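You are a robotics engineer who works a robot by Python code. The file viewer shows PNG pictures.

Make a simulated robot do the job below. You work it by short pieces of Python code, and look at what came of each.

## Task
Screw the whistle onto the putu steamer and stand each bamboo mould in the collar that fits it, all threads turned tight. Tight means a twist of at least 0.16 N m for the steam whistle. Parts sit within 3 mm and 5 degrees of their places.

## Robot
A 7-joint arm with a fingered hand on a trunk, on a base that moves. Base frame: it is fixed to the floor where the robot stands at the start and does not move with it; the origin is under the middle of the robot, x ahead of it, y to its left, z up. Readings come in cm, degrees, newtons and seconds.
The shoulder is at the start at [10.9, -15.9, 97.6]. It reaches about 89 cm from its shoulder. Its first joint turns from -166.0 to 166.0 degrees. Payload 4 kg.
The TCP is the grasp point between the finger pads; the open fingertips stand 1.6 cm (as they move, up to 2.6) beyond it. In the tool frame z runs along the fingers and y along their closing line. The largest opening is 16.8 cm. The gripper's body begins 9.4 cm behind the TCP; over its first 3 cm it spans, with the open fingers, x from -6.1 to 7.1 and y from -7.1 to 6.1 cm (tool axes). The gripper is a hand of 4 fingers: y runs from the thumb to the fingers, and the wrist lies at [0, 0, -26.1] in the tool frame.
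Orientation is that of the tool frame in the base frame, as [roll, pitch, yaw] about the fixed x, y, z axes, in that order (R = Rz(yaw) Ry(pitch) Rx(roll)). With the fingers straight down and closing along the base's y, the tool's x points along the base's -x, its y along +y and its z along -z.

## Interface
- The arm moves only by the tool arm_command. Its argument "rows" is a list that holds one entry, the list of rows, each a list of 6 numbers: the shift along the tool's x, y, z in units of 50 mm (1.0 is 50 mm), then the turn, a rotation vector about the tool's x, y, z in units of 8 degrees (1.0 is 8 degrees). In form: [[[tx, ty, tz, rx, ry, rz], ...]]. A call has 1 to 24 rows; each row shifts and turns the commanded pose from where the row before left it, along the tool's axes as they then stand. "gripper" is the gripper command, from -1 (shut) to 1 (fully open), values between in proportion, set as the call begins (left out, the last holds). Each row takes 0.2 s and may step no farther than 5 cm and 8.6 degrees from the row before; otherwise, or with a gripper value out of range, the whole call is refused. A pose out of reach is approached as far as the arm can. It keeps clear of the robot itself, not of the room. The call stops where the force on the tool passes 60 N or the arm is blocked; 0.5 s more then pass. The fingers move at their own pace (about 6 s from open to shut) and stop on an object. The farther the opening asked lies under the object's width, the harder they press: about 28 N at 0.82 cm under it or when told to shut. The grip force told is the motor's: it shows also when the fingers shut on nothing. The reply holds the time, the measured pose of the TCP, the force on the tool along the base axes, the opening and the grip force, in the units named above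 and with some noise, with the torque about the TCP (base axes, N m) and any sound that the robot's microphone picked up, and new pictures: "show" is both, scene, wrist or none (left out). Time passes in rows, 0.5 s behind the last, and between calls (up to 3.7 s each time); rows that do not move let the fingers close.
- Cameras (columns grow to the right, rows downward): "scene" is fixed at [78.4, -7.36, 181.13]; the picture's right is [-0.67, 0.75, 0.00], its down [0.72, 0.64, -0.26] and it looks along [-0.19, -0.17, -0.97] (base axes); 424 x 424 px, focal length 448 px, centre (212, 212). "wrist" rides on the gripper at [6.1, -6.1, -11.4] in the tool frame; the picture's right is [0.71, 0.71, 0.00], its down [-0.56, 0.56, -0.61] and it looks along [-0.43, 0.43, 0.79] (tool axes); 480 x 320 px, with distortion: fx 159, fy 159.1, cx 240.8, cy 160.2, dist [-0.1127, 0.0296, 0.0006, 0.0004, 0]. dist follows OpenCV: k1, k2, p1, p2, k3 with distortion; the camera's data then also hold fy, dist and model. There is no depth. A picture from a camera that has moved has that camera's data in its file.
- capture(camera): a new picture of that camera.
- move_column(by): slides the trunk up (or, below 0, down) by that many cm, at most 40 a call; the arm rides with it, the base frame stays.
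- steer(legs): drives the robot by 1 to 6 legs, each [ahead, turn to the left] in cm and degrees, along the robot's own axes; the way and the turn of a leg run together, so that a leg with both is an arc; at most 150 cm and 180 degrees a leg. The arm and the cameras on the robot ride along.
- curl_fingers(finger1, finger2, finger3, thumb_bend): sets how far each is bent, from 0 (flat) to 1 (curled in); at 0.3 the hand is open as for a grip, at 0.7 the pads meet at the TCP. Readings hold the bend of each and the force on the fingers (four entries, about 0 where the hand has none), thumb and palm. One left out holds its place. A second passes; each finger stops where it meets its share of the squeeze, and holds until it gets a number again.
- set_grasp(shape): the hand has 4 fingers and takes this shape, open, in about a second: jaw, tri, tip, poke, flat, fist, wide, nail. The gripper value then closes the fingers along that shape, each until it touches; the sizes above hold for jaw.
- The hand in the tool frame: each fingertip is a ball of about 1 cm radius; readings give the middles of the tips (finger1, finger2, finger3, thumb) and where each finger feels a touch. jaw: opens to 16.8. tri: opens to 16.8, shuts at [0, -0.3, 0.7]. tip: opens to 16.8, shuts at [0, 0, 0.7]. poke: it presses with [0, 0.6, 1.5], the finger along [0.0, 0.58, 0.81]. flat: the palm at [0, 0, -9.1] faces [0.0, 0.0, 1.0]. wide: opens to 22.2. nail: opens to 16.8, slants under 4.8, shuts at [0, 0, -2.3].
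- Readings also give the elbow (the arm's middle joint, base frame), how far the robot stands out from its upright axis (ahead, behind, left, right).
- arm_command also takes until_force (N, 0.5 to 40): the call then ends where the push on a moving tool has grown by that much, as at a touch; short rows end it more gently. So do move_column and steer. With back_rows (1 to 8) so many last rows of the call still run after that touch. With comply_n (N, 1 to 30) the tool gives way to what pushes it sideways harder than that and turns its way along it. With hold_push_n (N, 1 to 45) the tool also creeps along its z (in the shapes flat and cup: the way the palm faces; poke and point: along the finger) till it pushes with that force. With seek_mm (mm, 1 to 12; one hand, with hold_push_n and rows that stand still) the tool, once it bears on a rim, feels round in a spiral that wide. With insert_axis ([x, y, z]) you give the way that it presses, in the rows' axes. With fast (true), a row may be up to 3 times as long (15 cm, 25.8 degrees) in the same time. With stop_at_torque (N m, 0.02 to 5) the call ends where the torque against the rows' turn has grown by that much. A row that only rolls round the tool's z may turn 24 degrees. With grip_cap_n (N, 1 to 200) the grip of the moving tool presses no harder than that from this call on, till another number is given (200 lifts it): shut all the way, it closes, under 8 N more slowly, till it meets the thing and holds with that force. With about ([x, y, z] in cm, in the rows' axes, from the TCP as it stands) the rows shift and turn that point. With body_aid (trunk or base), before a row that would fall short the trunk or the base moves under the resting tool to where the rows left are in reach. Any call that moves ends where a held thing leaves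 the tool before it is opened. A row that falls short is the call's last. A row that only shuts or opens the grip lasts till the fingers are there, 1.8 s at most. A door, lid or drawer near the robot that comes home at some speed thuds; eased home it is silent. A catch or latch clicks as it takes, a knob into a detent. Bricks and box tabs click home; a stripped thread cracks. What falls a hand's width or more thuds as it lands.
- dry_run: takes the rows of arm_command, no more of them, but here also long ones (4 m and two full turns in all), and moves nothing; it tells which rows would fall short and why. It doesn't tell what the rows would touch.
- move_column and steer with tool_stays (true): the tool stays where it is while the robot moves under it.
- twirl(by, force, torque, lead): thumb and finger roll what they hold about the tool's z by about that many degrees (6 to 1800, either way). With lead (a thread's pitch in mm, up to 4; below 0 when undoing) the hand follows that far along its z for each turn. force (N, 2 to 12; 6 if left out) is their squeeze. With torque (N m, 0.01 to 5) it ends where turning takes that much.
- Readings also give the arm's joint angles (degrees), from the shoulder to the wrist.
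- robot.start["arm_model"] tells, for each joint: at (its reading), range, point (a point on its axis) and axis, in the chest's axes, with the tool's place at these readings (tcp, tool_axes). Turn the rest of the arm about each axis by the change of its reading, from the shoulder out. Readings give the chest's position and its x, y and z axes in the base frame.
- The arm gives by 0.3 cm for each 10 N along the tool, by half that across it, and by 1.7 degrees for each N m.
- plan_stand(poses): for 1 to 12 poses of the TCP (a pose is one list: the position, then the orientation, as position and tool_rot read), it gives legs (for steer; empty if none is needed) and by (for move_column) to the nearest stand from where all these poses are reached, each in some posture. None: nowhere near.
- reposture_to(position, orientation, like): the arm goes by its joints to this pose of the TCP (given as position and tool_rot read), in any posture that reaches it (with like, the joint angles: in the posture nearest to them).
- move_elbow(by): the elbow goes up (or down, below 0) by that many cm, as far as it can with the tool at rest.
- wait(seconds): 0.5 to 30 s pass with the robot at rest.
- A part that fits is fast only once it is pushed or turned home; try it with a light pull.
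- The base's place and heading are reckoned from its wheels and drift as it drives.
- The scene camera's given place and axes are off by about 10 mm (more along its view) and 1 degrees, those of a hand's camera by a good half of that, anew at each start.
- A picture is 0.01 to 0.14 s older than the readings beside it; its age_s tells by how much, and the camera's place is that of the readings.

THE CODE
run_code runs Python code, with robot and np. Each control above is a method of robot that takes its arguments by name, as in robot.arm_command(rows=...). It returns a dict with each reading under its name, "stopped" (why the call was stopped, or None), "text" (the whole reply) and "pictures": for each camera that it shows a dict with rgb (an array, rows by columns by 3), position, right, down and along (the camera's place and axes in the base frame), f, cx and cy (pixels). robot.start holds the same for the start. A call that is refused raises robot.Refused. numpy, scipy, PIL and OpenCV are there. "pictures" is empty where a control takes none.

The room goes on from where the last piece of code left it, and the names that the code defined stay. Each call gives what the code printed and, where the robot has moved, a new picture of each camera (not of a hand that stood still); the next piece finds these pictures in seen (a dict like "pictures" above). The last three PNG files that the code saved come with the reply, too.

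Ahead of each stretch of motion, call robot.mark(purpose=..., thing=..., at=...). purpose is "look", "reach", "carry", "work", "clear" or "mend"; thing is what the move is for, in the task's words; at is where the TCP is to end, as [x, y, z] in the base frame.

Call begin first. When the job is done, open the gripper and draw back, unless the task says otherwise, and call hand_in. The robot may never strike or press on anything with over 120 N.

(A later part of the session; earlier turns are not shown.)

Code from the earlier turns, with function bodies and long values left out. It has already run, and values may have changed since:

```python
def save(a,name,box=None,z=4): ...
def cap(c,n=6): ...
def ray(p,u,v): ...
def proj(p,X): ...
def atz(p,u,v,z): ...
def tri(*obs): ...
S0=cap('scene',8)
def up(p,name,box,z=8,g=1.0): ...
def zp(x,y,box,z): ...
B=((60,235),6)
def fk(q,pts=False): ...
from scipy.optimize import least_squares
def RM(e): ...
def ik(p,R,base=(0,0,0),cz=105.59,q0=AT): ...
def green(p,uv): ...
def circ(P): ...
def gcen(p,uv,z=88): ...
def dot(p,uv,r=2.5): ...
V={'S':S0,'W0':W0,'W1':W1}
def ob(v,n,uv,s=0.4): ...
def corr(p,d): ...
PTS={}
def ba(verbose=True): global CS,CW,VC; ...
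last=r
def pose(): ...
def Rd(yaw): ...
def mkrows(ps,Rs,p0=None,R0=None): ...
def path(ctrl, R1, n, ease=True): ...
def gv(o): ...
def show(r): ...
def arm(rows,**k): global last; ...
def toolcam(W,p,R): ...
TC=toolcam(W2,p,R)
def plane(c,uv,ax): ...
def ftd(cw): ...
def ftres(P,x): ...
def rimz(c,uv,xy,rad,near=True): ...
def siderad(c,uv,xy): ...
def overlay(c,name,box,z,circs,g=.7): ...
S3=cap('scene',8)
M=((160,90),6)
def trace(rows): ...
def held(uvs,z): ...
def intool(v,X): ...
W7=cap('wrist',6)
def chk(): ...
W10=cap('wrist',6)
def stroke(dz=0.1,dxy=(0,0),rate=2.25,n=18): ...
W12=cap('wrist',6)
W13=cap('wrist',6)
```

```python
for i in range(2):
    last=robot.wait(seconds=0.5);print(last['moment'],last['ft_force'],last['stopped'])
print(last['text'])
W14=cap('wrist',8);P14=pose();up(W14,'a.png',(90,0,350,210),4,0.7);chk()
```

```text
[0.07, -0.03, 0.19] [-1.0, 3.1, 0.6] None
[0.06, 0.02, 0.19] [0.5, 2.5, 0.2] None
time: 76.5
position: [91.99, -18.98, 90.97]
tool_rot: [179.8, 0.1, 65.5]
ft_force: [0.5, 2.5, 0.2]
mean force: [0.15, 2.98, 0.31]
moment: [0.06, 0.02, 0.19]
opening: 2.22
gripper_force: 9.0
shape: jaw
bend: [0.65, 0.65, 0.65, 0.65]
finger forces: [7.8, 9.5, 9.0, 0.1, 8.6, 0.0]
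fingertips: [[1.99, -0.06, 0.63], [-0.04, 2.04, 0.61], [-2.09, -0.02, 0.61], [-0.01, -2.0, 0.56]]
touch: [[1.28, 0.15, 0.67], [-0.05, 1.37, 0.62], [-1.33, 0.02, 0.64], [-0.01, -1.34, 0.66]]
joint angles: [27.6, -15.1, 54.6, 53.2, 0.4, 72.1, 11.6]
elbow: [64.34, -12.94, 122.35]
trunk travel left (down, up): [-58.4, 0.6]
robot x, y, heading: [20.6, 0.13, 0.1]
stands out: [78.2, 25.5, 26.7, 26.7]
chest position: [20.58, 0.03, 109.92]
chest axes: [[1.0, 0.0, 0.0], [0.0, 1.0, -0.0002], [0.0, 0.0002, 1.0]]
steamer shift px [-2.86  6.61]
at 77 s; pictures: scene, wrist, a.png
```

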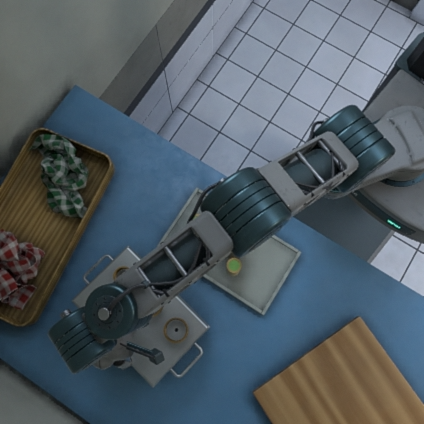

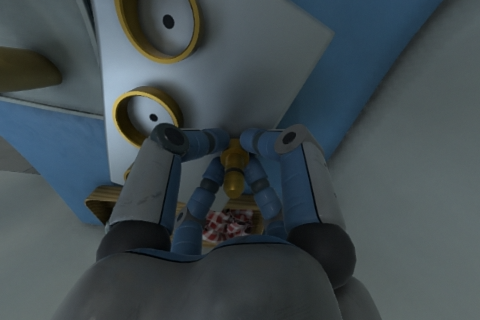

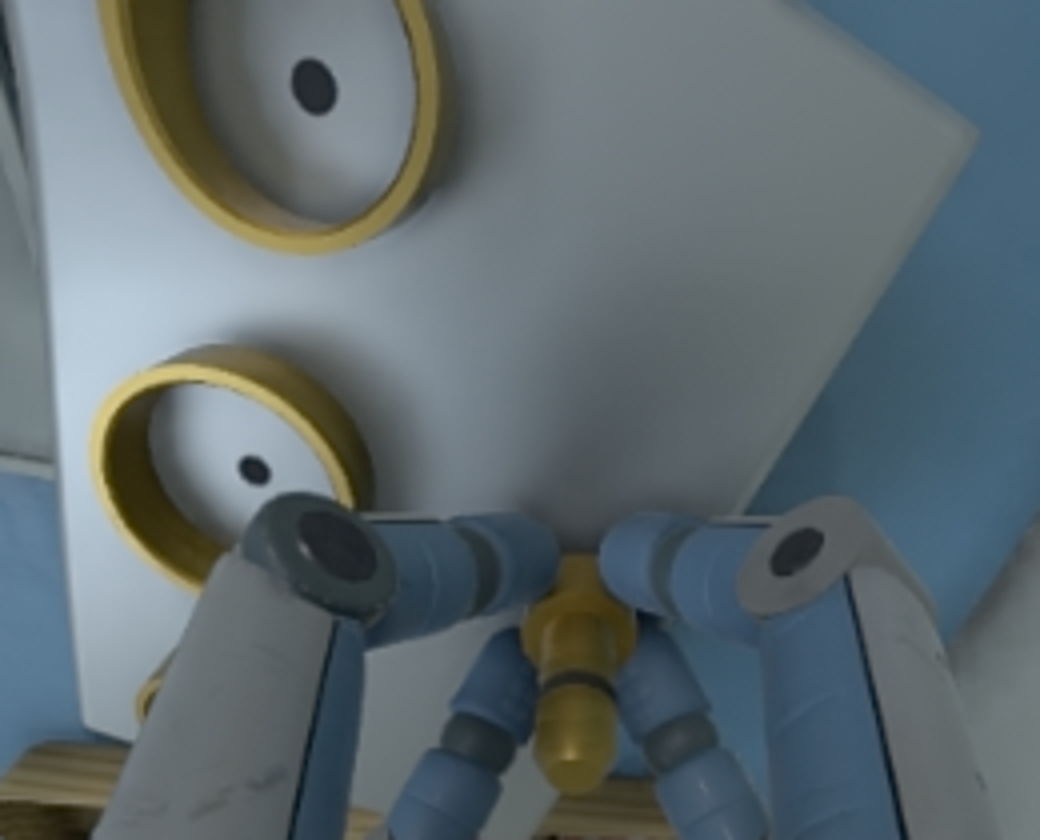

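```python
robot.mark(purpose='work',thing='steam whistle',at=[91.98,-18.97,90.96])
arm([[[0,0,0,0,0,2.5/3/8]]*3])
S=cap('scene',4);print('steamer shift px',np.array(dot(S,zp(699,570,*B),3.5))-dot(S0,zp(699,570,*B),3.5))
V['W14']=W14;Z=((90,0),4)
ob('W14','c_mid',dot(W14,zp(314,87,*Z),11),.3);ob('W14','c_big',dot(W14,zp(254,470,*Z),6),.25)
V['W13']=W13;ob('W13','c_mid',dot(W13,(190,11),10),.4);ob('W13','c_big',dot(W13,(156,106),7),.25)
V['W7']=W7;ob('W7','c_small',dot(W7,(347,102),6.5),.25)
V['W10']=W10;ob('W10','c_small',dot(W10,(346,117),6),.25)
for v in('W7','W10'):
    for n in('mid','big'): ob(v,n,gcen(V[v],proj(corr(V[v],CW),PTS[n])[0],86.2),.5)
ba()
```

```text
time: 77.6 | position: [91.95, -18.98, 90.86] | tool_rot: [179.9, -0.2, 62.7] | ft_force: [-0.4, 2.0, 0.1] | moment: [0.05, 0.02, 0.18] | opening: 2.25 | gripper_force: 8.4 | bend: [0.65, 0.65, 0.65, 0.65] | finger forces: [7.9, 8.9, 8.6, 0.1, 9.2, 0.0] | fingertips: [[1.99, -0.06, 0.63], [-0.01, 1.99, 0.64], [-2.09, -0.02, 0.61], [0.03, -2.02, 0.74]] | touch: [[1.31, -0.07, 0.7], [0.02, 1.28, 0.56], [-1.36, 0.04, 0.58], [-0.02, -1.39, 0.71]] | joint angles: [27.2, -14.5, 54.7, 53.0, -0.1, 72.2, 14.6] | joints allow a turn about the tool's z of: [160.0, -190.0] | trunk travel left (down, up): [-58.4, 0.6] | chest position: [20.59, 0.01, 109.92]
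steamer shift px [ 0.   -0.02]
  green [ 65.56 -22.13] 1.49 0.024
  green [ 64.04 -13.74] 1.88 0.028
  green [ 65.13 -21.94] 1.51 0.028
  green [ 63.58 -13.44] 1.89 0.036
CW [ 0.44 -0.1  -0.24 -0.36  0.5  -0.38] [0.03 0.05 0.06 0.12 0.09 0.1 ] 
CS [ 0.    0.45 -0.41 -1.36  0.57  0.89]
big [ 62.73 -13.95  86.24] [0.06 0.05 0.09]
c_big [ 83.84 -18.61  89.06] [0.04 0.03 0.08]
c_mid [ 84.27 -11.08  89.05] [0.04 0.03 0.08]
c_small [ 83.38 -26.14  89.08] [0.04 0.03 0.08]
k1 [ 78.29 -29.96  88.74] [0.12 0.09 0.12]
k2 [79.56 -6.38 88.5 ] [0.09 0.1  0.16]
k4 [ 93.79 -30.89  89.19] [0.2  0.2  0.56]
ka [ 78.4  -30.36  78.39] [0.3  0.21 0.26]
kb [79.61 -6.45 78.34] [0.43 0.13 0.36]
mid [ 64.49 -22.56  86.24] [0.06 0.05 0.09]
small [63.81 -6.13 86.16] [0.07 0.05 0.11]
small2 [ 66.54 -10.75  86.24] [0.07 0.06 0.1 ]
studb [ 91.94 -19.08  89.05] [0.04 0.04 0.09]
studt [ 91.95 -19.08  90.49] [0.04 0.04 0.1 ]
t1 [53.13 -1.34 79.26] [0.07 0.07 0.09]
t2 [ 57.22 -29.73  79.28] [0.07 0.09 0.09]
t3 [69.78  1.06 79.24] [0.1  0.09 0.09]
t4 [ 73.95 -27.33  79.26] [0.12 0.11 0.1 ]
whtop [57.54 -6.37 84.62] [0.09 0.05 0.15]
at 78 s; pictures: scene, wrist
```

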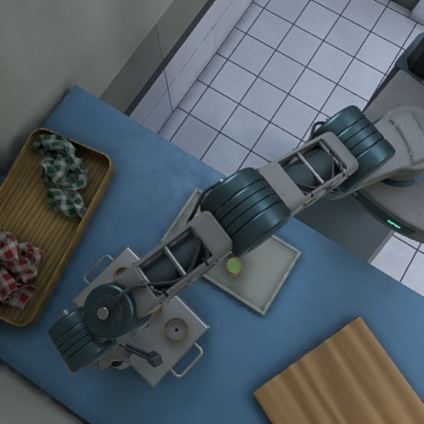

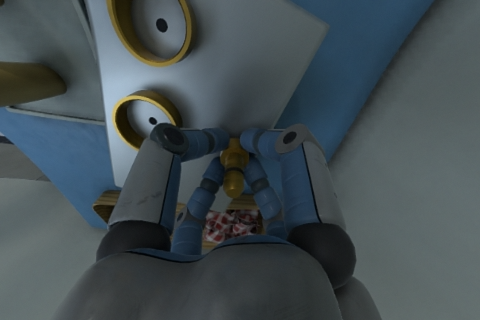

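```python
robot.mark(purpose='work',thing='steam whistle',at=[91.98,-18.97,90.9])
arm([[[0]*6]+[[0,0,0,0,0,1/8]]*6],gripper=-1,grip_cap_n=13)
```

```text
time: 79.6 | position: [91.95, -19.01, 90.82] | tool_rot: [179.9, 0.1, 56.9] | ft_force: [0.6, -0.3, 0.5] | moment: [0.03, -0.01, 0.14] | opening: 2.25 | gripper_force: 13.2 | bend: [0.65, 0.65, 0.65, 0.65] | finger forces: [12.1, 12.5, 11.9, 0.1, 12.4, 0.1] | fingertips: [[1.99, -0.06, 0.63], [-0.01, 1.99, 0.64], [-1.98, 0.05, 0.48], [-0.09, -2.02, 0.53]] | touch: [[1.34, -0.12, 0.75], [0.07, 1.34, 0.58], [-1.28, 0.17, 0.56], [-0.07, -1.3, 0.62]] | joint angles: [26.5, -13.6, 54.6, 53.2, 0.4, 72.1, 19.8] | joints allow a turn about the tool's z of: [160.0, -190.0] | trunk travel left (down, up): [-58.4, 0.6] | chest position: [20.59, 0.0, 109.92]
at 80 s; pictures: scene, wrist
```

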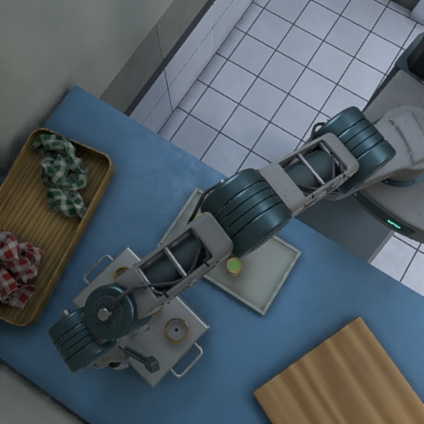

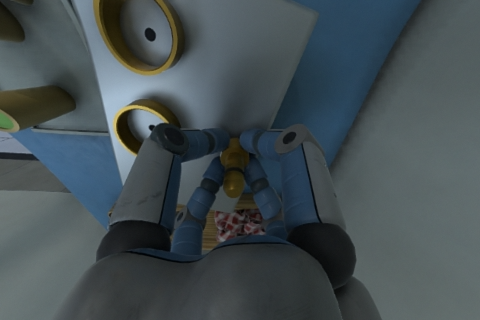

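```python
S15=cap('scene',8);W15=cap('wrist',8);P15=pose()
up(S15,'a.png',(60,235,220,395),6,0.7);up(W15,'b.png',(90,0,350,210),4,0.7)
c=corr(W15,CW)
print('c_mid',atz(c,*dot(W15,(150,34),10),89.06),PTS['c_mid'],atz(VC['S'],*dot(S15,(174,331),3.5),89.06))
a=atz(c,*dot(W15,(150,34),10),89.06)-PTS['studb'];b=PTS['c_mid']-PTS['studb']
print(np.degrees(np.arctan2(a[1],a[0])-np.arctan2(b[1],b[0])),np.linalg.norm(a),np.linalg.norm(b))
print(last['text'])
```

```text
c_mid [ 84.33 -11.    89.06] [ 84.27 -11.08  89.05] [ 84.28 -11.06  89.06]
-0.4887340989705686 11.10072192785926 11.085862908592393
time: 79.6
position: [91.95, -19.01, 90.82]
tool_rot: [179.9, 0.1, 56.9]
ft_force: [0.6, -0.3, 0.5]
moment: [0.03, -0.01, 0.14]
opening: 2.25
gripper_force: 13.2
shape: jaw
bend: [0.65, 0.65, 0.65, 0.65]
finger forces: [12.1, 12.5, 11.9, 0.1, 12.4, 0.1]
fingertips: [[1.99, -0.06, 0.63], [-0.01, 1.99, 0.64], [-1.98, 0.05, 0.48], [-0.09, -2.02, 0.53]]
touch: [[1.34, -0.12, 0.75], [0.07, 1.34, 0.58], [-1.28, 0.17, 0.56], [-0.07, -1.3, 0.62]]
joint angles: [26.5, -13.6, 54.6, 53.2, 0.4, 72.1, 19.8]
elbow: [64.19, -12.98, 122.31]
joints allow a turn about the tool's z of: [160.0, -190.0]
trunk travel left (down, up): [-58.4, 0.6]
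robot x, y, heading: [20.6, 0.13, 0.1]
stands out: [77.9, 25.5, 26.7, 26.7]
chest position: [20.59, 0.0, 109.92]
chest axes: [[1.0, 0.0001, -0.0001], [-0.0001, 1.0, 0.0], [0.0001, 0.0, 1.0]]
at 80 s; pictures: a.png, b.png
```

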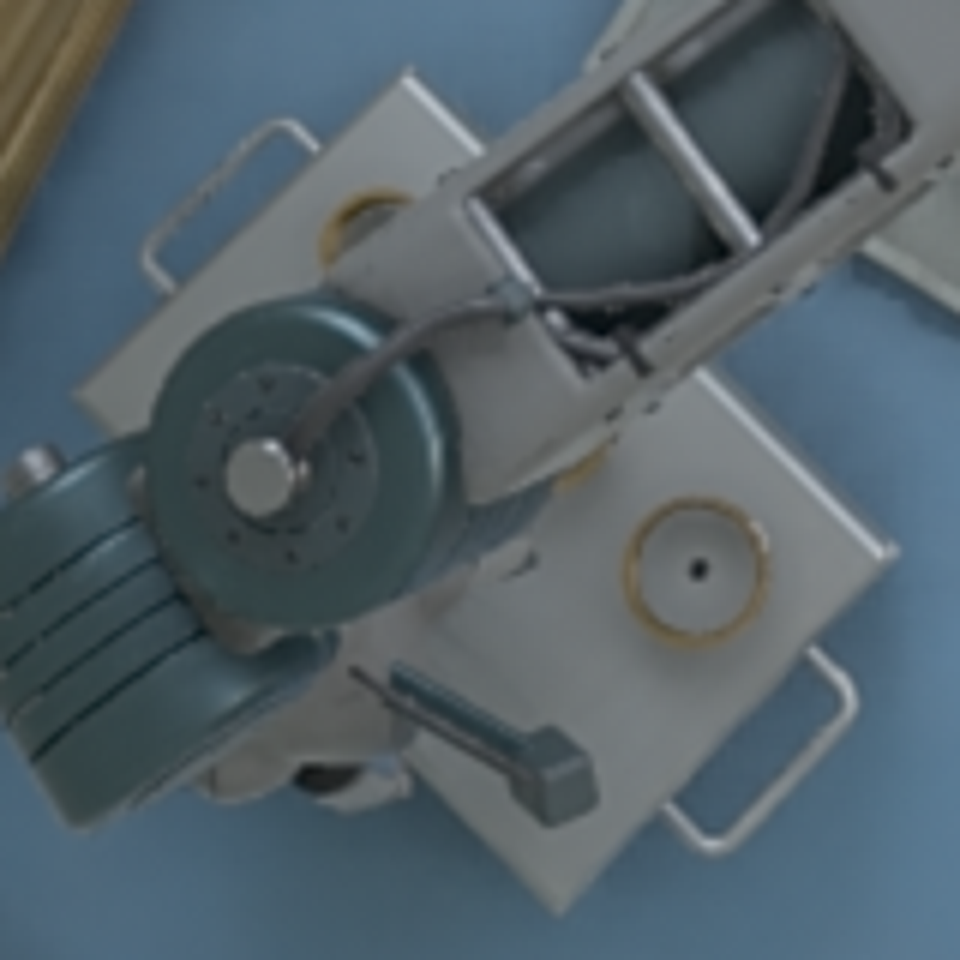

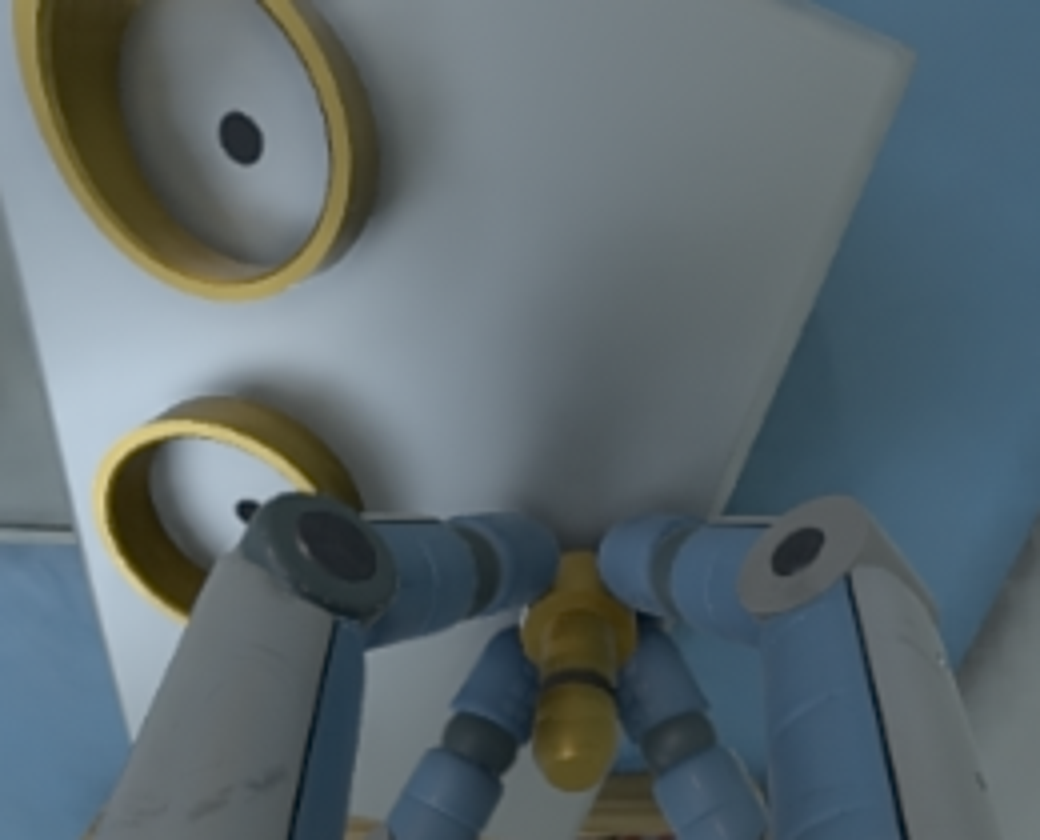

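```python
robot.mark(purpose='work',thing='steam whistle',at=[91.95,-19.0,90.85])
arm([[[0,0,0,0,0,2/8]]*20],stop_at_torque=0.11)
```

```text
time: 81.2 | position: [91.95, -19.03, 90.82] | tool_rot: [179.6, 0.0, 50.5] | ft_force: [0.8, -0.7, -0.3] | moment: [0.04, 0.03, 0.2] | opening: 2.25 | gripper_force: 13.0 | bend: [0.65, 0.66, 0.65, 0.65] | finger forces: [12.4, 12.7, 12.5, 0.0, 13.0, 0.0] | fingertips: [[1.99, -0.06, 0.63], [-0.11, 1.89, 0.62], [-1.98, 0.05, 0.48], [-0.09, -2.02, 0.53]] | touch: [[1.34, -0.02, 0.72], [-0.02, 1.27, 0.62], [-1.26, 0.0, 0.66], [-0.01, -1.35, 0.61]] | joint angles: [25.8, -12.8, 54.1, 54.0, 0.5, 71.5, 25.9] | joints allow a turn about the tool's z of: [150.0, -200.0] | trunk travel left (down, up): [-58.4, 0.6] | chest position: [20.58, 0.0, 109.92] | stopped in row 4: the torque grew by the amount asked; the commanded pose is now the measured one
at 81 s; pictures: scene, wrist
```

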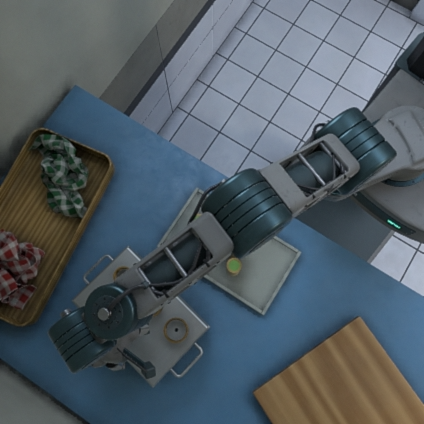

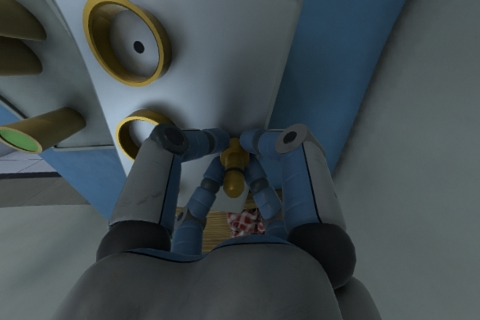

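```python
robot.mark(purpose='work',thing='steam whistle',at=[91.95,-19.0,90.85])
arm([[[0,0,0,0,0,1.2/8]]*10],stop_at_torque=0.12)
```

```text
time: 83.1 | position: [91.95, -19.03, 90.83] | tool_rot: [179.7, -0.1, 46.7] | ft_force: [0.1, -0.4, -0.8] | moment: [0.04, 0.0, 0.29] | opening: 2.2 | gripper_force: 13.1 | bend: [0.65, 0.65, 0.65, 0.65] | finger forces: [12.3, 13.0, 12.5, 0.0, 13.1, 0.1] | fingertips: [[1.99, -0.06, 0.63], [-0.11, 1.89, 0.62], [-1.98, 0.05, 0.48], [-0.09, -2.02, 0.53]] | touch: [[1.32, 0.0, 0.72], [0.04, 1.25, 0.62], [-1.27, 0.0, 0.59], [-0.03, -1.32, 0.64]] | joint angles: [25.3, -12.1, 54.1, 54.1, 0.3, 71.5, 29.7] | joints allow a turn about the tool's z of: [150.0, -200.0] | trunk travel left (down, up): [-58.4, 0.6] | chest position: [20.58, 0.0, 109.92] | stopped in row 5: the torque grew by the amount asked; the commanded pose is now the measured one
at 83 s; pictures: scene, wrist
```

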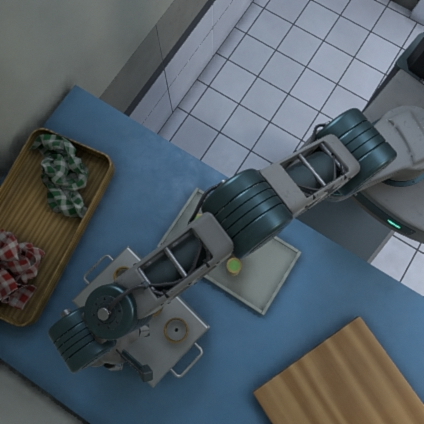

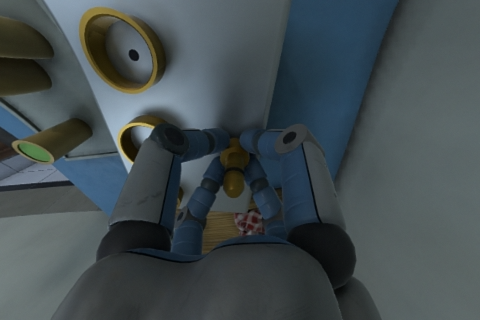

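```python
def rimpts(c,cen,z,r0,r1):
    # outer rim: strongest fall of yellowness along radial lines
    a=c['rgb'];yl=((a[...,0]+a[...,1])/2-a[...,2]).astype(np.float32);out=[]
    from scipy.ndimage import map_coordinates as mc
    rr=np.linspace(r0,r1,80)
    for t in np.linspace(0,2*np.pi,48,endpoint=False):
        uv=proj(c,np.c_[cen[0]+rr*np.cos(t),cen[1]+rr*np.sin(t),z+0*rr]);v=mc(yl,[uv[:,1],uv[:,0]],order=3)
        out.append((t,rr[np.argmin(np.gradient(v))]))
    return np.array(out)
cs=corr(S3,CS)
for n,r in[('big',2.3),('mid',1.9),('small2',1.5)]:
    o=rimpts(cs,PTS[n],86.4,r-.3,r+.4);d=PTS[n][:2]-cs['position'][:2];k=np.cos(o[:,0]-np.arctan2(d[1],d[0]))>0;print(n,np.median(o[k,1]))
p,R=pose();b=PTS['big']
rows=path([[p[0],p[1],100],[p[0],p[1],103],[p[0]-3,p[1],103],[b[0]+2,b[1],101],[b[0],b[1],91]],Rd(175),24)
print(robot.dry_run(rows=rows)['text']);trace(rows)
```

```text
big 2.354430379746835
mid 1.9632911392405061
small2 1.5943037974683545
every row is in reach
fingertips at the last pose, as now bent (base frame): [[60.8, -13.6, 90.4], [63.0, -11.9, 90.5], [64.8, -14.0, 90.5], [62.6, -15.8, 90.5]]
[ 91.95 -19.03  91.63] 49; [ 91.95 -19.03  92.65] 52; [ 91.94 -19.03  93.81] 56; [ 91.91 -19.03  95.05] 60; [ 91.83 -19.02  96.3 ] 65; [ 91.67 -19.    97.49] 71; [ 91.38 -18.97  98.59] 77; [ 90.9  -18.9   99.54] 83; [ 90.16 -18.79 100.33] 90; [ 89.1  -18.62 100.92] 97; [ 87.67 -18.39 101.3 ] 104; [ 85.85 -18.08 101.46] 111; [ 83.64 -17.69 101.41] 118; [ 81.11 -17.23 101.13] 125; [ 78.35 -16.72 100.63] 132; [ 75.47 -16.19  99.92] 138; [ 72.64 -15.66  99.02] 145; [ 70.   -15.17  97.96] 151; [ 67.7  -14.75  96.76] 156; [ 65.83 -14.41  95.49] 161; [ 64.44 -14.18  94.19] 166; [ 63.51 -14.03  92.96] 170; [ 62.98 -13.97  91.87] 173; [ 62.73 -13.95  91.  ] 175;
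at 83 s; pictures: scene, wrist
```

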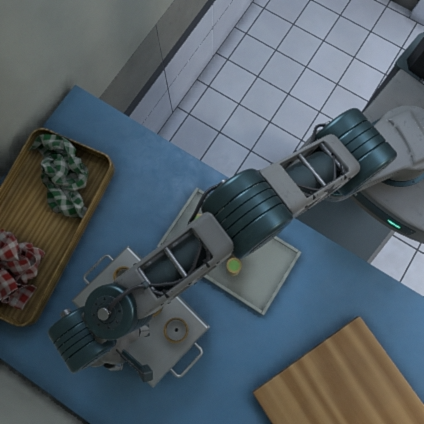

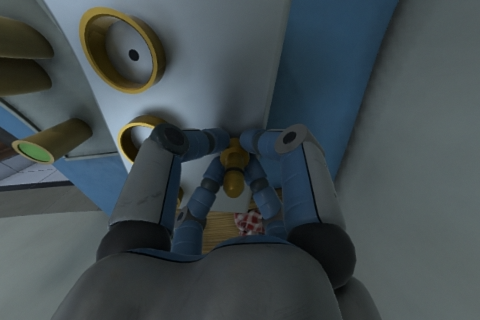

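```python
robot.mark(purpose='clear',thing='steam whistle',at=[91.95,-19.03,98])
arm([[[0]*6]],gripper=gv(3.8))
if max(last['finger forces'])<2:
    robot.mark(purpose='reach',thing='large bamboo mould',at=[float(b[0]),float(b[1]),84.85])
    p,R=pose()
    arm(path([[p[0],p[1],100],[p[0],p[1],103],[p[0]-3,p[1],103],[b[0]+2,b[1],101],[b[0],b[1],90.5]],Rd(175),24),gripper=gv(5.9))
W16=cap('wrist',8);S16=cap('scene',6);up(S16,'b.png',(60,180,310,395),4,.7)
overlay(corr(W16,CW),'a.png',(120,60,360,250),5,[(*PTS[n][:2],86.4,r) for n,r in[('big',2.33),('mid',1.93),('small2',1.53)]]+[(*b[:2],78.6,2.33)])
```

```text
time: 84.1 | position: [91.96, -19.03, 90.81] | tool_rot: [179.7, 0.1, 46.0] | ft_force: [-0.4, 0.3, -0.2] | mean force: [-0.3, -0.07, 0.08] | moment: [-0.01, 0.02, 0.02] | opening: 3.83 | gripper_force: 0.0 | bend: [0.61, 0.61, 0.61, 0.61] | finger forces: [0.0, 0.0, 0.1, 0.0, 0.0, 0.0] | fingertips: [[2.87, 0.02, 0.71], [0.02, 2.77, 0.65], [-2.8, 0.0, 0.62], [-0.01, -2.9, 0.73]] | joint angles: [25.3, -12.0, 54.1, 54.1, 0.4, 71.5, 30.2] | joints allow a turn about the tool's z of: [150.0, -200.0] | trunk travel left (down, up): [-58.4, 0.6] | chest position: [20.59, 0.0, 109.92]
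time: 89.3 | position: [62.8, -14.08, 90.43] | tool_rot: [179.8, 0.1, 175.0] | ft_force: [1.0, -0.5, 0.7] | moment: [-0.02, 0.01, 0.01] | opening: 5.88 | gripper_force: 0.0 | bend: [0.56, 0.56, 0.56, 0.56] | finger forces: [0.0, 0.1, 0.0, 0.0, 0.0, 0.1] | fingertips: [[3.84, 0.0, 0.66], [0.02, 3.96, 0.69], [-3.88, -0.08, 0.65], [0.01, -3.94, 0.72]] | joint angles: [60.8, -61.3, 6.3, 132.4, -0.3, 41.2, -84.5] | joints allow a turn about the tool's z of: [280.0, -90.0] | trunk travel left (down, up): [-58.4, 0.6] | chest position: [20.59, 0.0, 109.96]
at 89 s; pictures: scene, wrist, b.png, a.png
```

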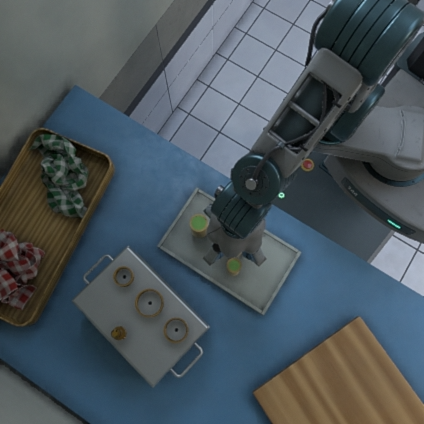

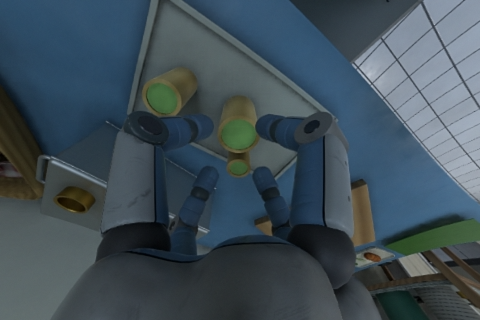

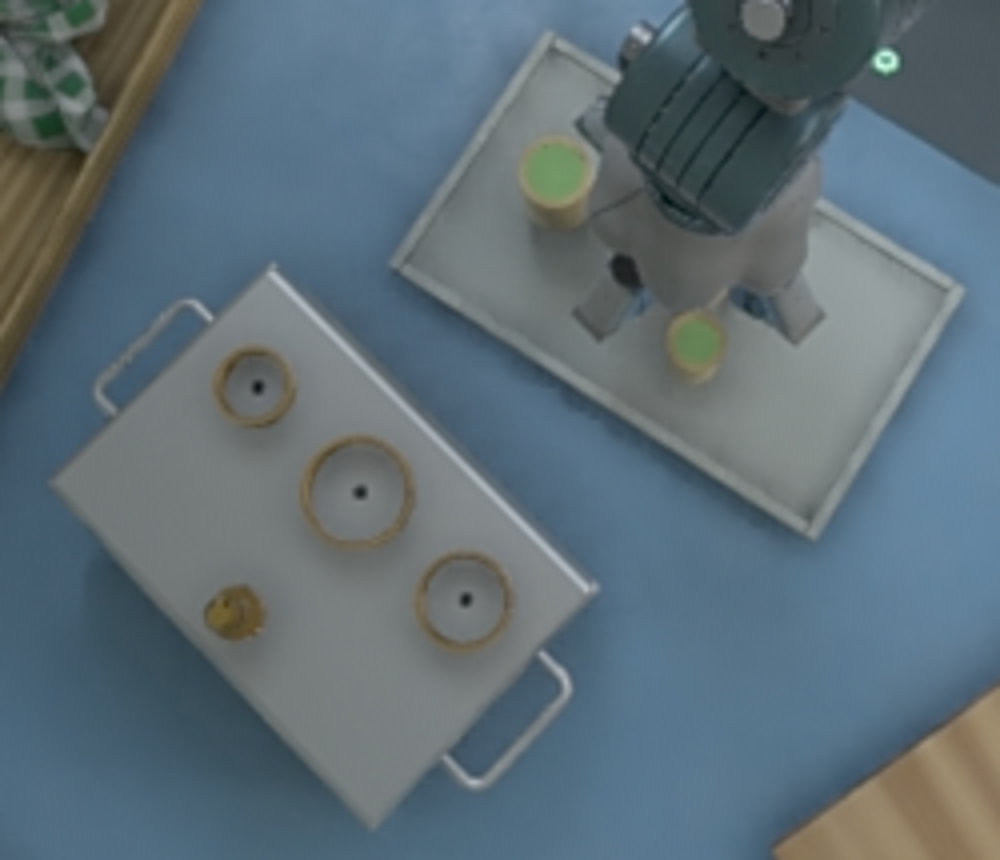

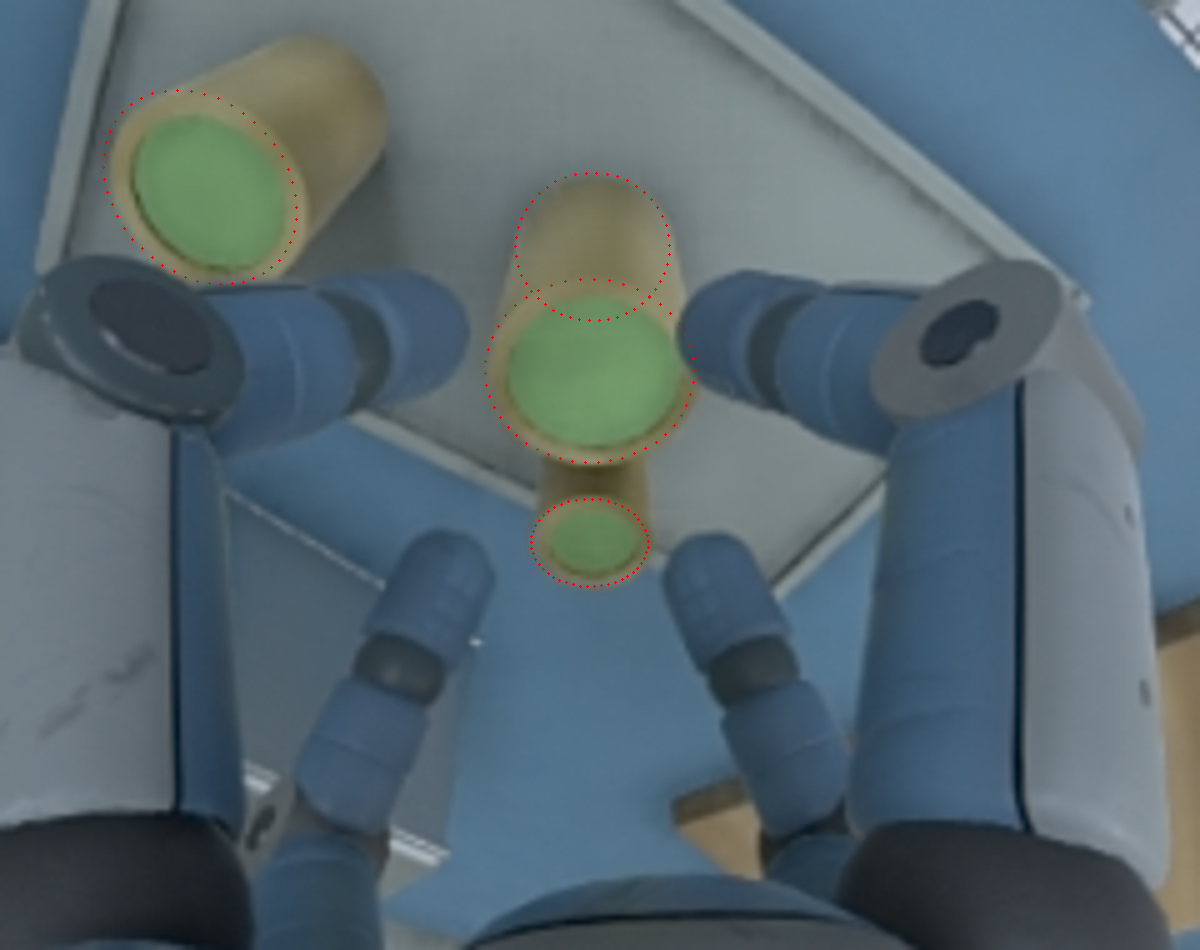

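```python
V['W16']=W16
for n in('mid','big','small2'): ob('W16',n,gcen(W16,proj(corr(W16,CW),PTS[n])[0],86.2),.3)
ba(False);print(CW,[PTS[n] for n in('mid','big','small2')])
e=intool('W16',PTS['big']);p,R=pose();t=p+R@e;print(e,t)
robot.mark(purpose='reach',thing='large bamboo mould',at=[float(t[0]),float(t[1]),84.85])
arm(path([[t[0],t[1],89],[t[0],t[1],87],[t[0],t[1],84.85]],Rd(175),9),until_force=3)
W17=cap('wrist',6);P17=pose();up(W17,'b.png',(160,90,320,230),6,0.6)
if last['stopped'] is None and max(last['finger forces'])<0.6:
    arm([[[0]*6]*5],gripper=-1,grip_cap_n=8)
W18=cap('wrist',6);P18=pose();up(W18,'a.png',(160,90,320,230),6,0.6)
```

```text
green [ 64.84 -22.77] 1.55 0.012
  green [ 63.12 -14.21] 1.94 0.037
  green [ 66.91 -11.12] 1.12 0.017
[ 0.44 -0.12 -0.25 -0.39  0.48 -0.32] [array([ 64.49, -22.51,  86.26]), array([ 62.72, -13.91,  86.25]), array([ 66.54, -10.72,  86.24])]
[0.22 0.22 4.26] [ 62.61 -13.83  86.18]
time: 92.1 | position: [62.41, -13.9, 84.92] | tool_rot: [179.8, 0.1, 174.9] | ft_force: [-1.0, 0.0, 0.2] | moment: [0.03, 0.01, -0.05] | opening: 5.88 | gripper_force: 0.0 | bend: [0.56, 0.56, 0.56, 0.56] | finger forces: [0.0, 0.0, 0.0, 0.0, 0.0, 0.0] | fingertips: [[3.84, 0.0, 0.66], [0.02, 3.96, 0.69], [-3.88, -0.08, 0.65], [0.01, -3.94, 0.72]] | joint angles: [60.1, -60.7, 15.8, 135.2, -0.3, 28.8, -84.3] | joints allow a turn about the tool's z of: [270.0, -90.0] | trunk travel left (down, up): [-58.4, 0.6] | chest position: [20.58, 0.0, 109.96]
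time: 94.1 | position: [62.42, -13.89, 84.89] | tool_rot: [179.8, 0.1, 175.0] | ft_force: [0.6, 0.0, 0.2] | mean force: [0.11, -0.01, 0.22] | moment: [0.02, -0.02, -0.02] | opening: 4.43 | gripper_force: 8.5 | bend: [0.6, 0.6, 0.6, 0.59] | finger forces: [7.5, 6.7, 7.1, 0.1, 6.7, 0.1] | fingertips: [[3.01, 0.0, 0.66], [0.03, 3.15, 0.61], [-3.18, -0.03, 0.58], [-0.03, -3.1, 0.62]] | touch: [[2.25, 0.1, 0.66], [-0.09, 2.39, 0.56], [-2.49, -0.11, 0.6], [-0.01, -2.32, 0.51]] | joint angles: [60.1, -60.7, 15.8, 135.3, -0.3, 28.8, -84.3] | joints allow a turn about the tool's z of: [270.0, -90.0] | trunk travel left (down, up): [-58.4, 0.6] | chest position: [20.59, 0.0, 109.96]
at 94 s; pictures: scene, wrist, b.png, a.png
```

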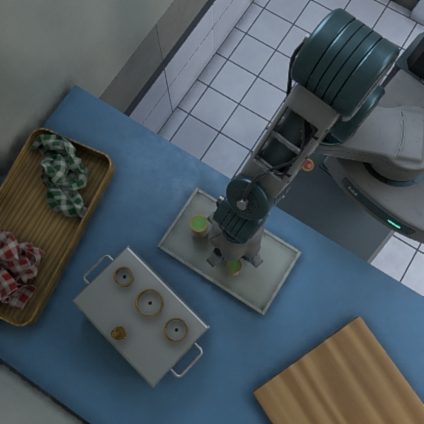

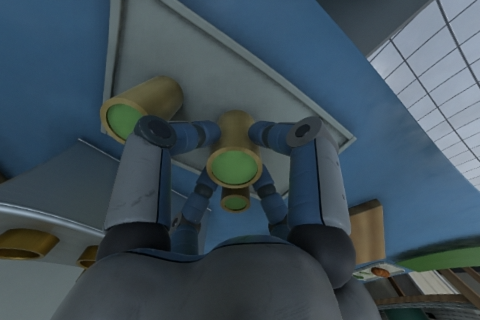

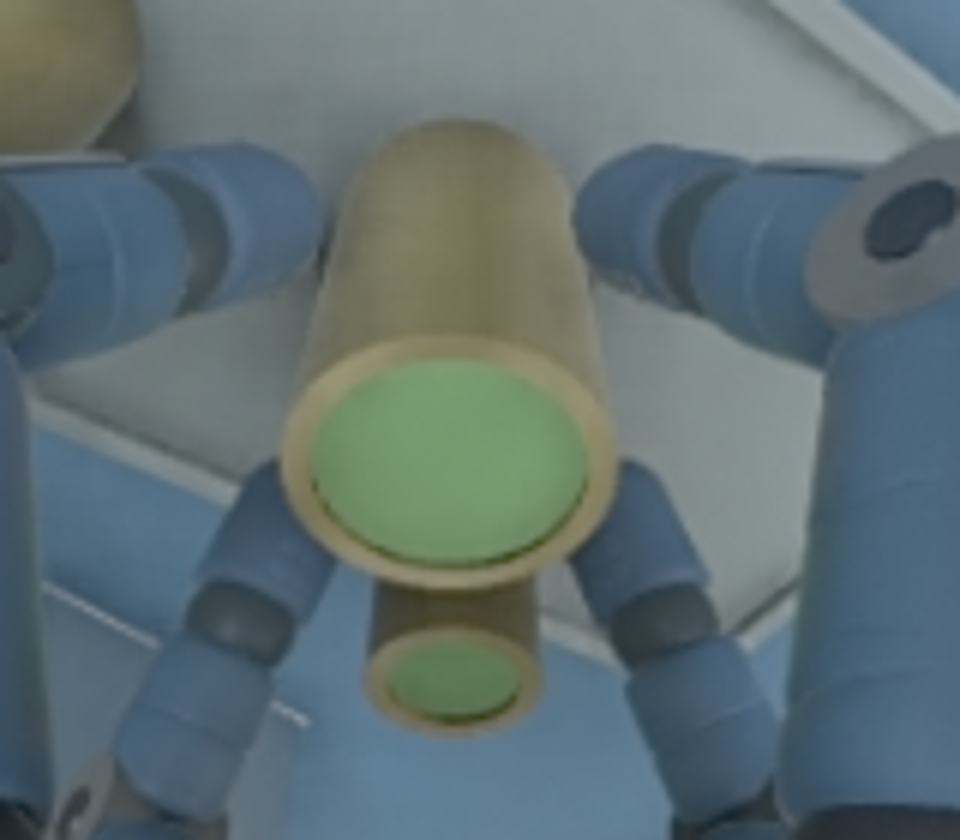

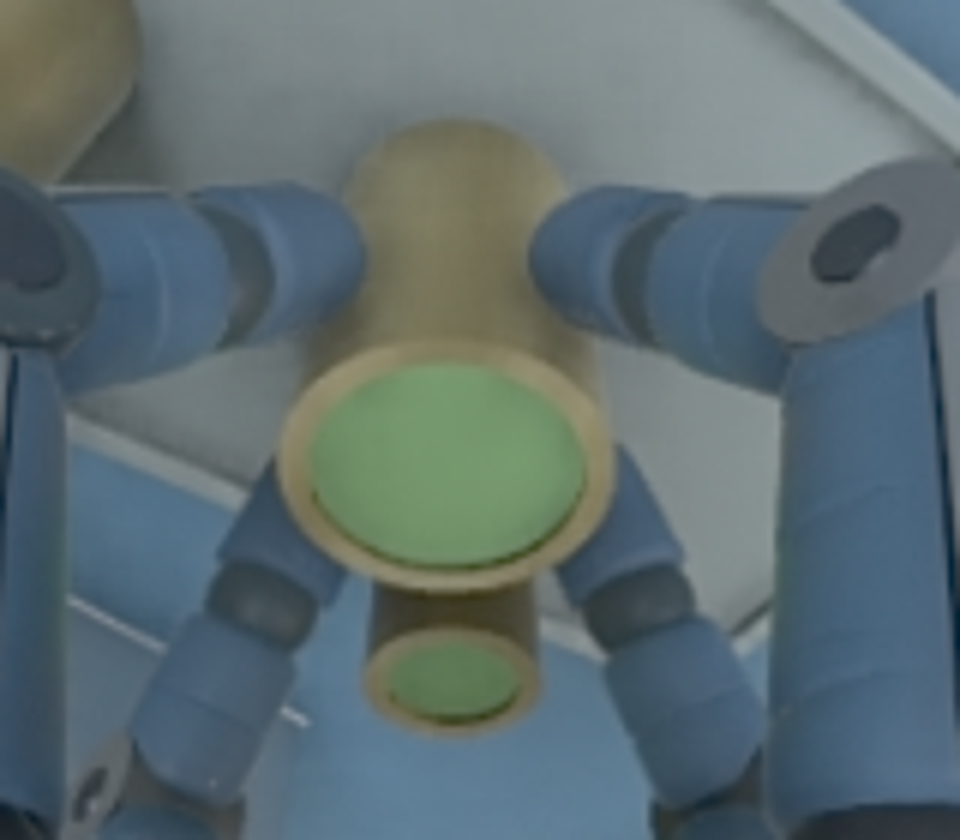

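```python
def inhand(W,rad,guess=(235,166)):
    tc=corr(TC,CW);g=green(W,guess);o=[]
    c0,r0,_=circ([atz(tc,*q,-1.3) for q in g]);return c0,r0
print(inhand(W17,0),inhand(W18,0))
p,R=pose();off=np.array([-0.1,0.03,0]);t=np.r_[PTS['c_big'][:2],98.2]-Rd(175)@off
ctrl=[[p[0],p[1],97],[p[0]-.5,p[1],103],[p[0]+1,p[1],105],[t[0],t[1],104],t]
rows=path(ctrl,Rd(175),24);d=robot.dry_run(rows=rows)['text'];print(d);trace(rows)
if d.startswith('every'):
    robot.mark(purpose='carry',thing='large bamboo mould',at=[float(t[0]),float(t[1]),95.35])
    arm(rows)
    W19=cap('wrist',8);P19=pose();up(W19,'a.png',(180,75,290,200),8,0.6);print(inhand(W19,0))
```

```text
(array([-0.07,  0.1 ]), np.float64(1.948049058773743)) (array([-0.15,  0.13]), np.float64(1.948094080106651))
every row is in reach
fingertips at the last pose, as now bent (base frame): [[80.9, -18.3, 97.5], [84.1, -15.4, 97.6], [87.0, -18.8, 97.6], [83.6, -21.6, 97.6]]
[ 62.42 -13.89  85.95] 175; [ 62.41 -13.89  87.32] 175; [ 62.41 -13.89  88.92] 175; [ 62.4  -13.89  90.67] 175; [ 62.42 -13.9   92.48] 175; [ 62.48 -13.92  94.29] 175; [ 62.64 -13.95  96.03] 175; [ 62.93 -14.01  97.64] 175; [ 63.43 -14.11  99.08] 175; [ 64.17 -14.27 100.33] 175; [ 65.21 -14.49 101.35] 175; [ 66.57 -14.78 102.13] 175; [ 68.25 -15.14 102.67] 175; [ 70.2  -15.56 102.97] 175; [ 72.34 -16.03 103.04] 175; [ 74.57 -16.53 102.89] 175; [ 76.76 -17.02 102.56] 175; [ 78.77 -17.48 102.07] 175; [ 80.5  -17.87 101.46] 175; [ 81.86 -18.18 100.76] 175; [ 82.82 -18.4  100.04] 175; [ 83.4  -18.54  99.33] 175; [ 83.67 -18.6   98.7 ] 175; [ 83.73 -18.61  98.2 ] 175; 
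time: 99.3 | position: [83.99, -18.56, 98.17] | tool_rot: [-179.9, -0.2, 175.0] | ft_force: [0.0, 0.2, -0.6] | moment: [0.0, 0.01, 0.02] | opening: 4.43 | gripper_force: 8.0 | bend: [0.6, 0.6, 0.6, 0.59] | finger forces: [7.4, 6.6, 6.9, 0.0, 6.7, 0.1] | fingertips: [[3.01, 0.0, 0.66], [0.03, 3.15, 0.61], [-3.18, -0.03, 0.58], [-0.03, -3.1, 0.62]] | touch: [[2.34, 0.05, 0.68], [-0.03, 2.43, 0.62], [-2.48, -0.07, 0.57], [0.01, -2.28, 0.51]] | joint angles: [44.5, -36.1, 34.1, 73.8, 0.4, 72.2, -93.9] | joints allow a turn about the tool's z of: [280.0, -80.0] | trunk travel left (down, up): [-58.4, 0.6] | chest position: [20.59, -0.01, 109.91]
(array([-0.14,  0.11]), np.float64(1.940178065148864))
at 99 s; pictures: scene, wrist, a.png
```

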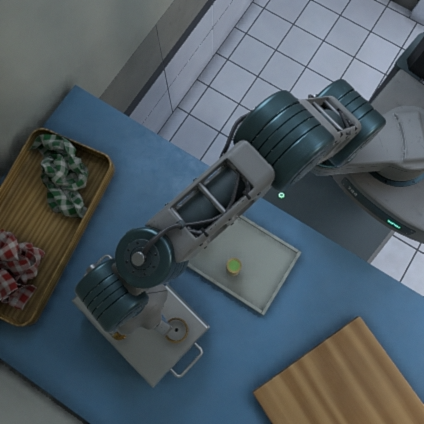

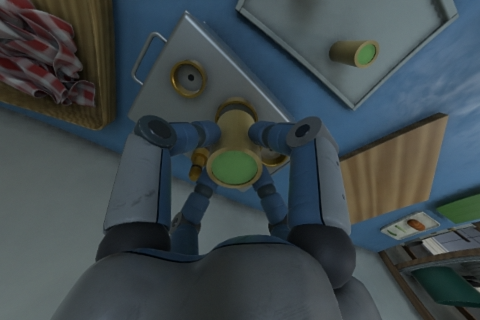

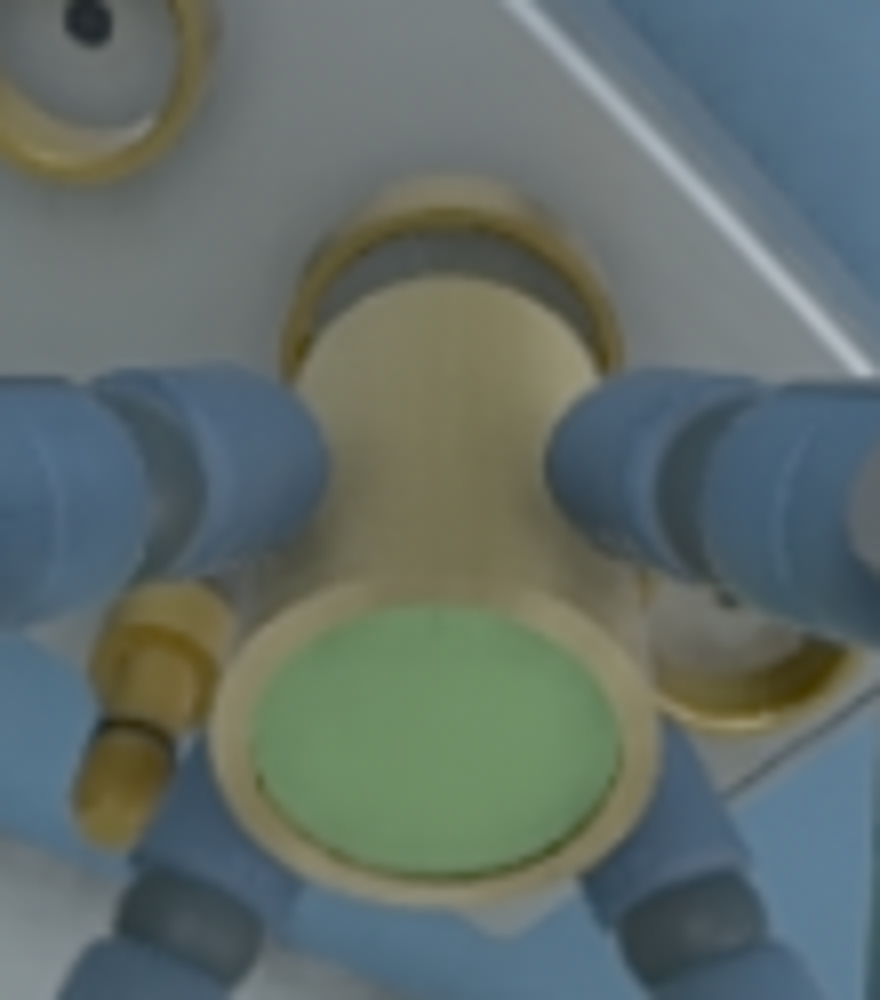

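```python
X_=((180,75),8);tc=corr(TC,CW);p,R=pose()
def fitc(uvs,z,rad,box):
    P=np.array([atz(tc,*zp(*uv,*box),z)[:2] for uv in uvs]);s=least_squares(lambda c:np.linalg.norm(P-c,axis=1)-rad,[0,0]);return s.x,np.std(s.fun).round(3)
print('mould bottom',fitc([(445,274),(350,312),(550,312),(303,375),(598,372)],6.3,2.3,X_))
print('collar inner',fitc([(450,227),(350,268),(555,268),(306,345),(597,345)],p[2]-90.56,2.43,X_))
print('collar outer',fitc([(450,204),(280,360),(622,360)],p[2]-90.56,2.83,X_))
V['W19']=W19;ob('W19','c_small',dot(W19,zp(88,22,*X_),6),.2);ob('W19','small2',gcen(W19,(366,53),86.2),.4);ba(False)
print(intool('W19',np.r_[PTS['c_big'][:2],90.56]),R.T@(np.r_[PTS['c_big'][:2],90.56]-p))
print('on tray',fitc([(452,120),(375,152),(535,152),(345,190),(568,190)],6.3,2.3,M),fitc([(280,462),(614,462),(447,339),(447,591)],-1.5,2.33,M))
```

```text
mould bottom (array([-0.02,  0.  ]), np.float64(0.037))
collar inner (array([ 0.04, -0.08]), np.float64(0.03))
collar outer (array([ 0.01, -0.07]), np.float64(0.034))
  green [ 67.3 -11.2] 1.14 0.012
[ 0.05 -0.07  7.59] [ 0.11 -0.04  7.61]
on tray (array([-0.09,  0.02]), np.float64(0.059)) (array([-0.05,  0.04]), np.float64(0.002))
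at 99 s; pictures: none, as the robot has not moved
```

```python
robot.mark(purpose='carry',thing='large bamboo mould',at=[83.85,-18.62,95.35])
def down(dx,dy,n=12): return [[[dx/10,dy/10,.3/5,0,0,0],[dx/10,dy/10,.35/5,0,0,0],[0,0,.3/5,0,0,0]]+[[0,0,.2/5,0,0,0]]*n]
arm(down(.09,-.08),until_force=3)
W20=cap('wrist',6);up(W20,'a.png',(180,75,290,200),8,0.6);print(inhand(W20,0))
```

```text
time: 103.2 | position: [83.8, -18.61, 95.09] | tool_rot: [-179.9, -0.1, 175.1] | ft_force: [-0.1, -0.4, 1.6] | moment: [0.03, -0.04, 0.03] | opening: 4.48 | gripper_force: 8.5 | bend: [0.6, 0.6, 0.6, 0.59] | finger forces: [7.4, 7.0, 8.0, 0.0, 6.4, 0.0] | fingertips: [[3.01, 0.0, 0.66], [0.03, 3.15, 0.61], [-3.1, 0.02, 0.56], [-0.03, -3.1, 0.62]] | touch: [[2.26, 0.09, 0.65], [-0.09, 2.37, 0.61], [-2.43, -0.17, 0.67], [0.16, -2.37, 0.61]] | joint angles: [45.3, -37.0, 36.0, 77.1, 0.3, 67.0, -93.6] | joints allow a turn about the tool's z of: [280.0, -80.0] | trunk travel left (down, up): [-58.4, 0.6] | chest position: [20.58, 0.0, 109.9] | stopped in row 15: the force on the tool changed by as much as was asked; the commanded pose now lies on the row's line, as far along as the tool got
(array([-0.12,  0.11]), np.float64(1.9602722808115771))
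at 103 s; pictures: scene, wrist, a.png
```

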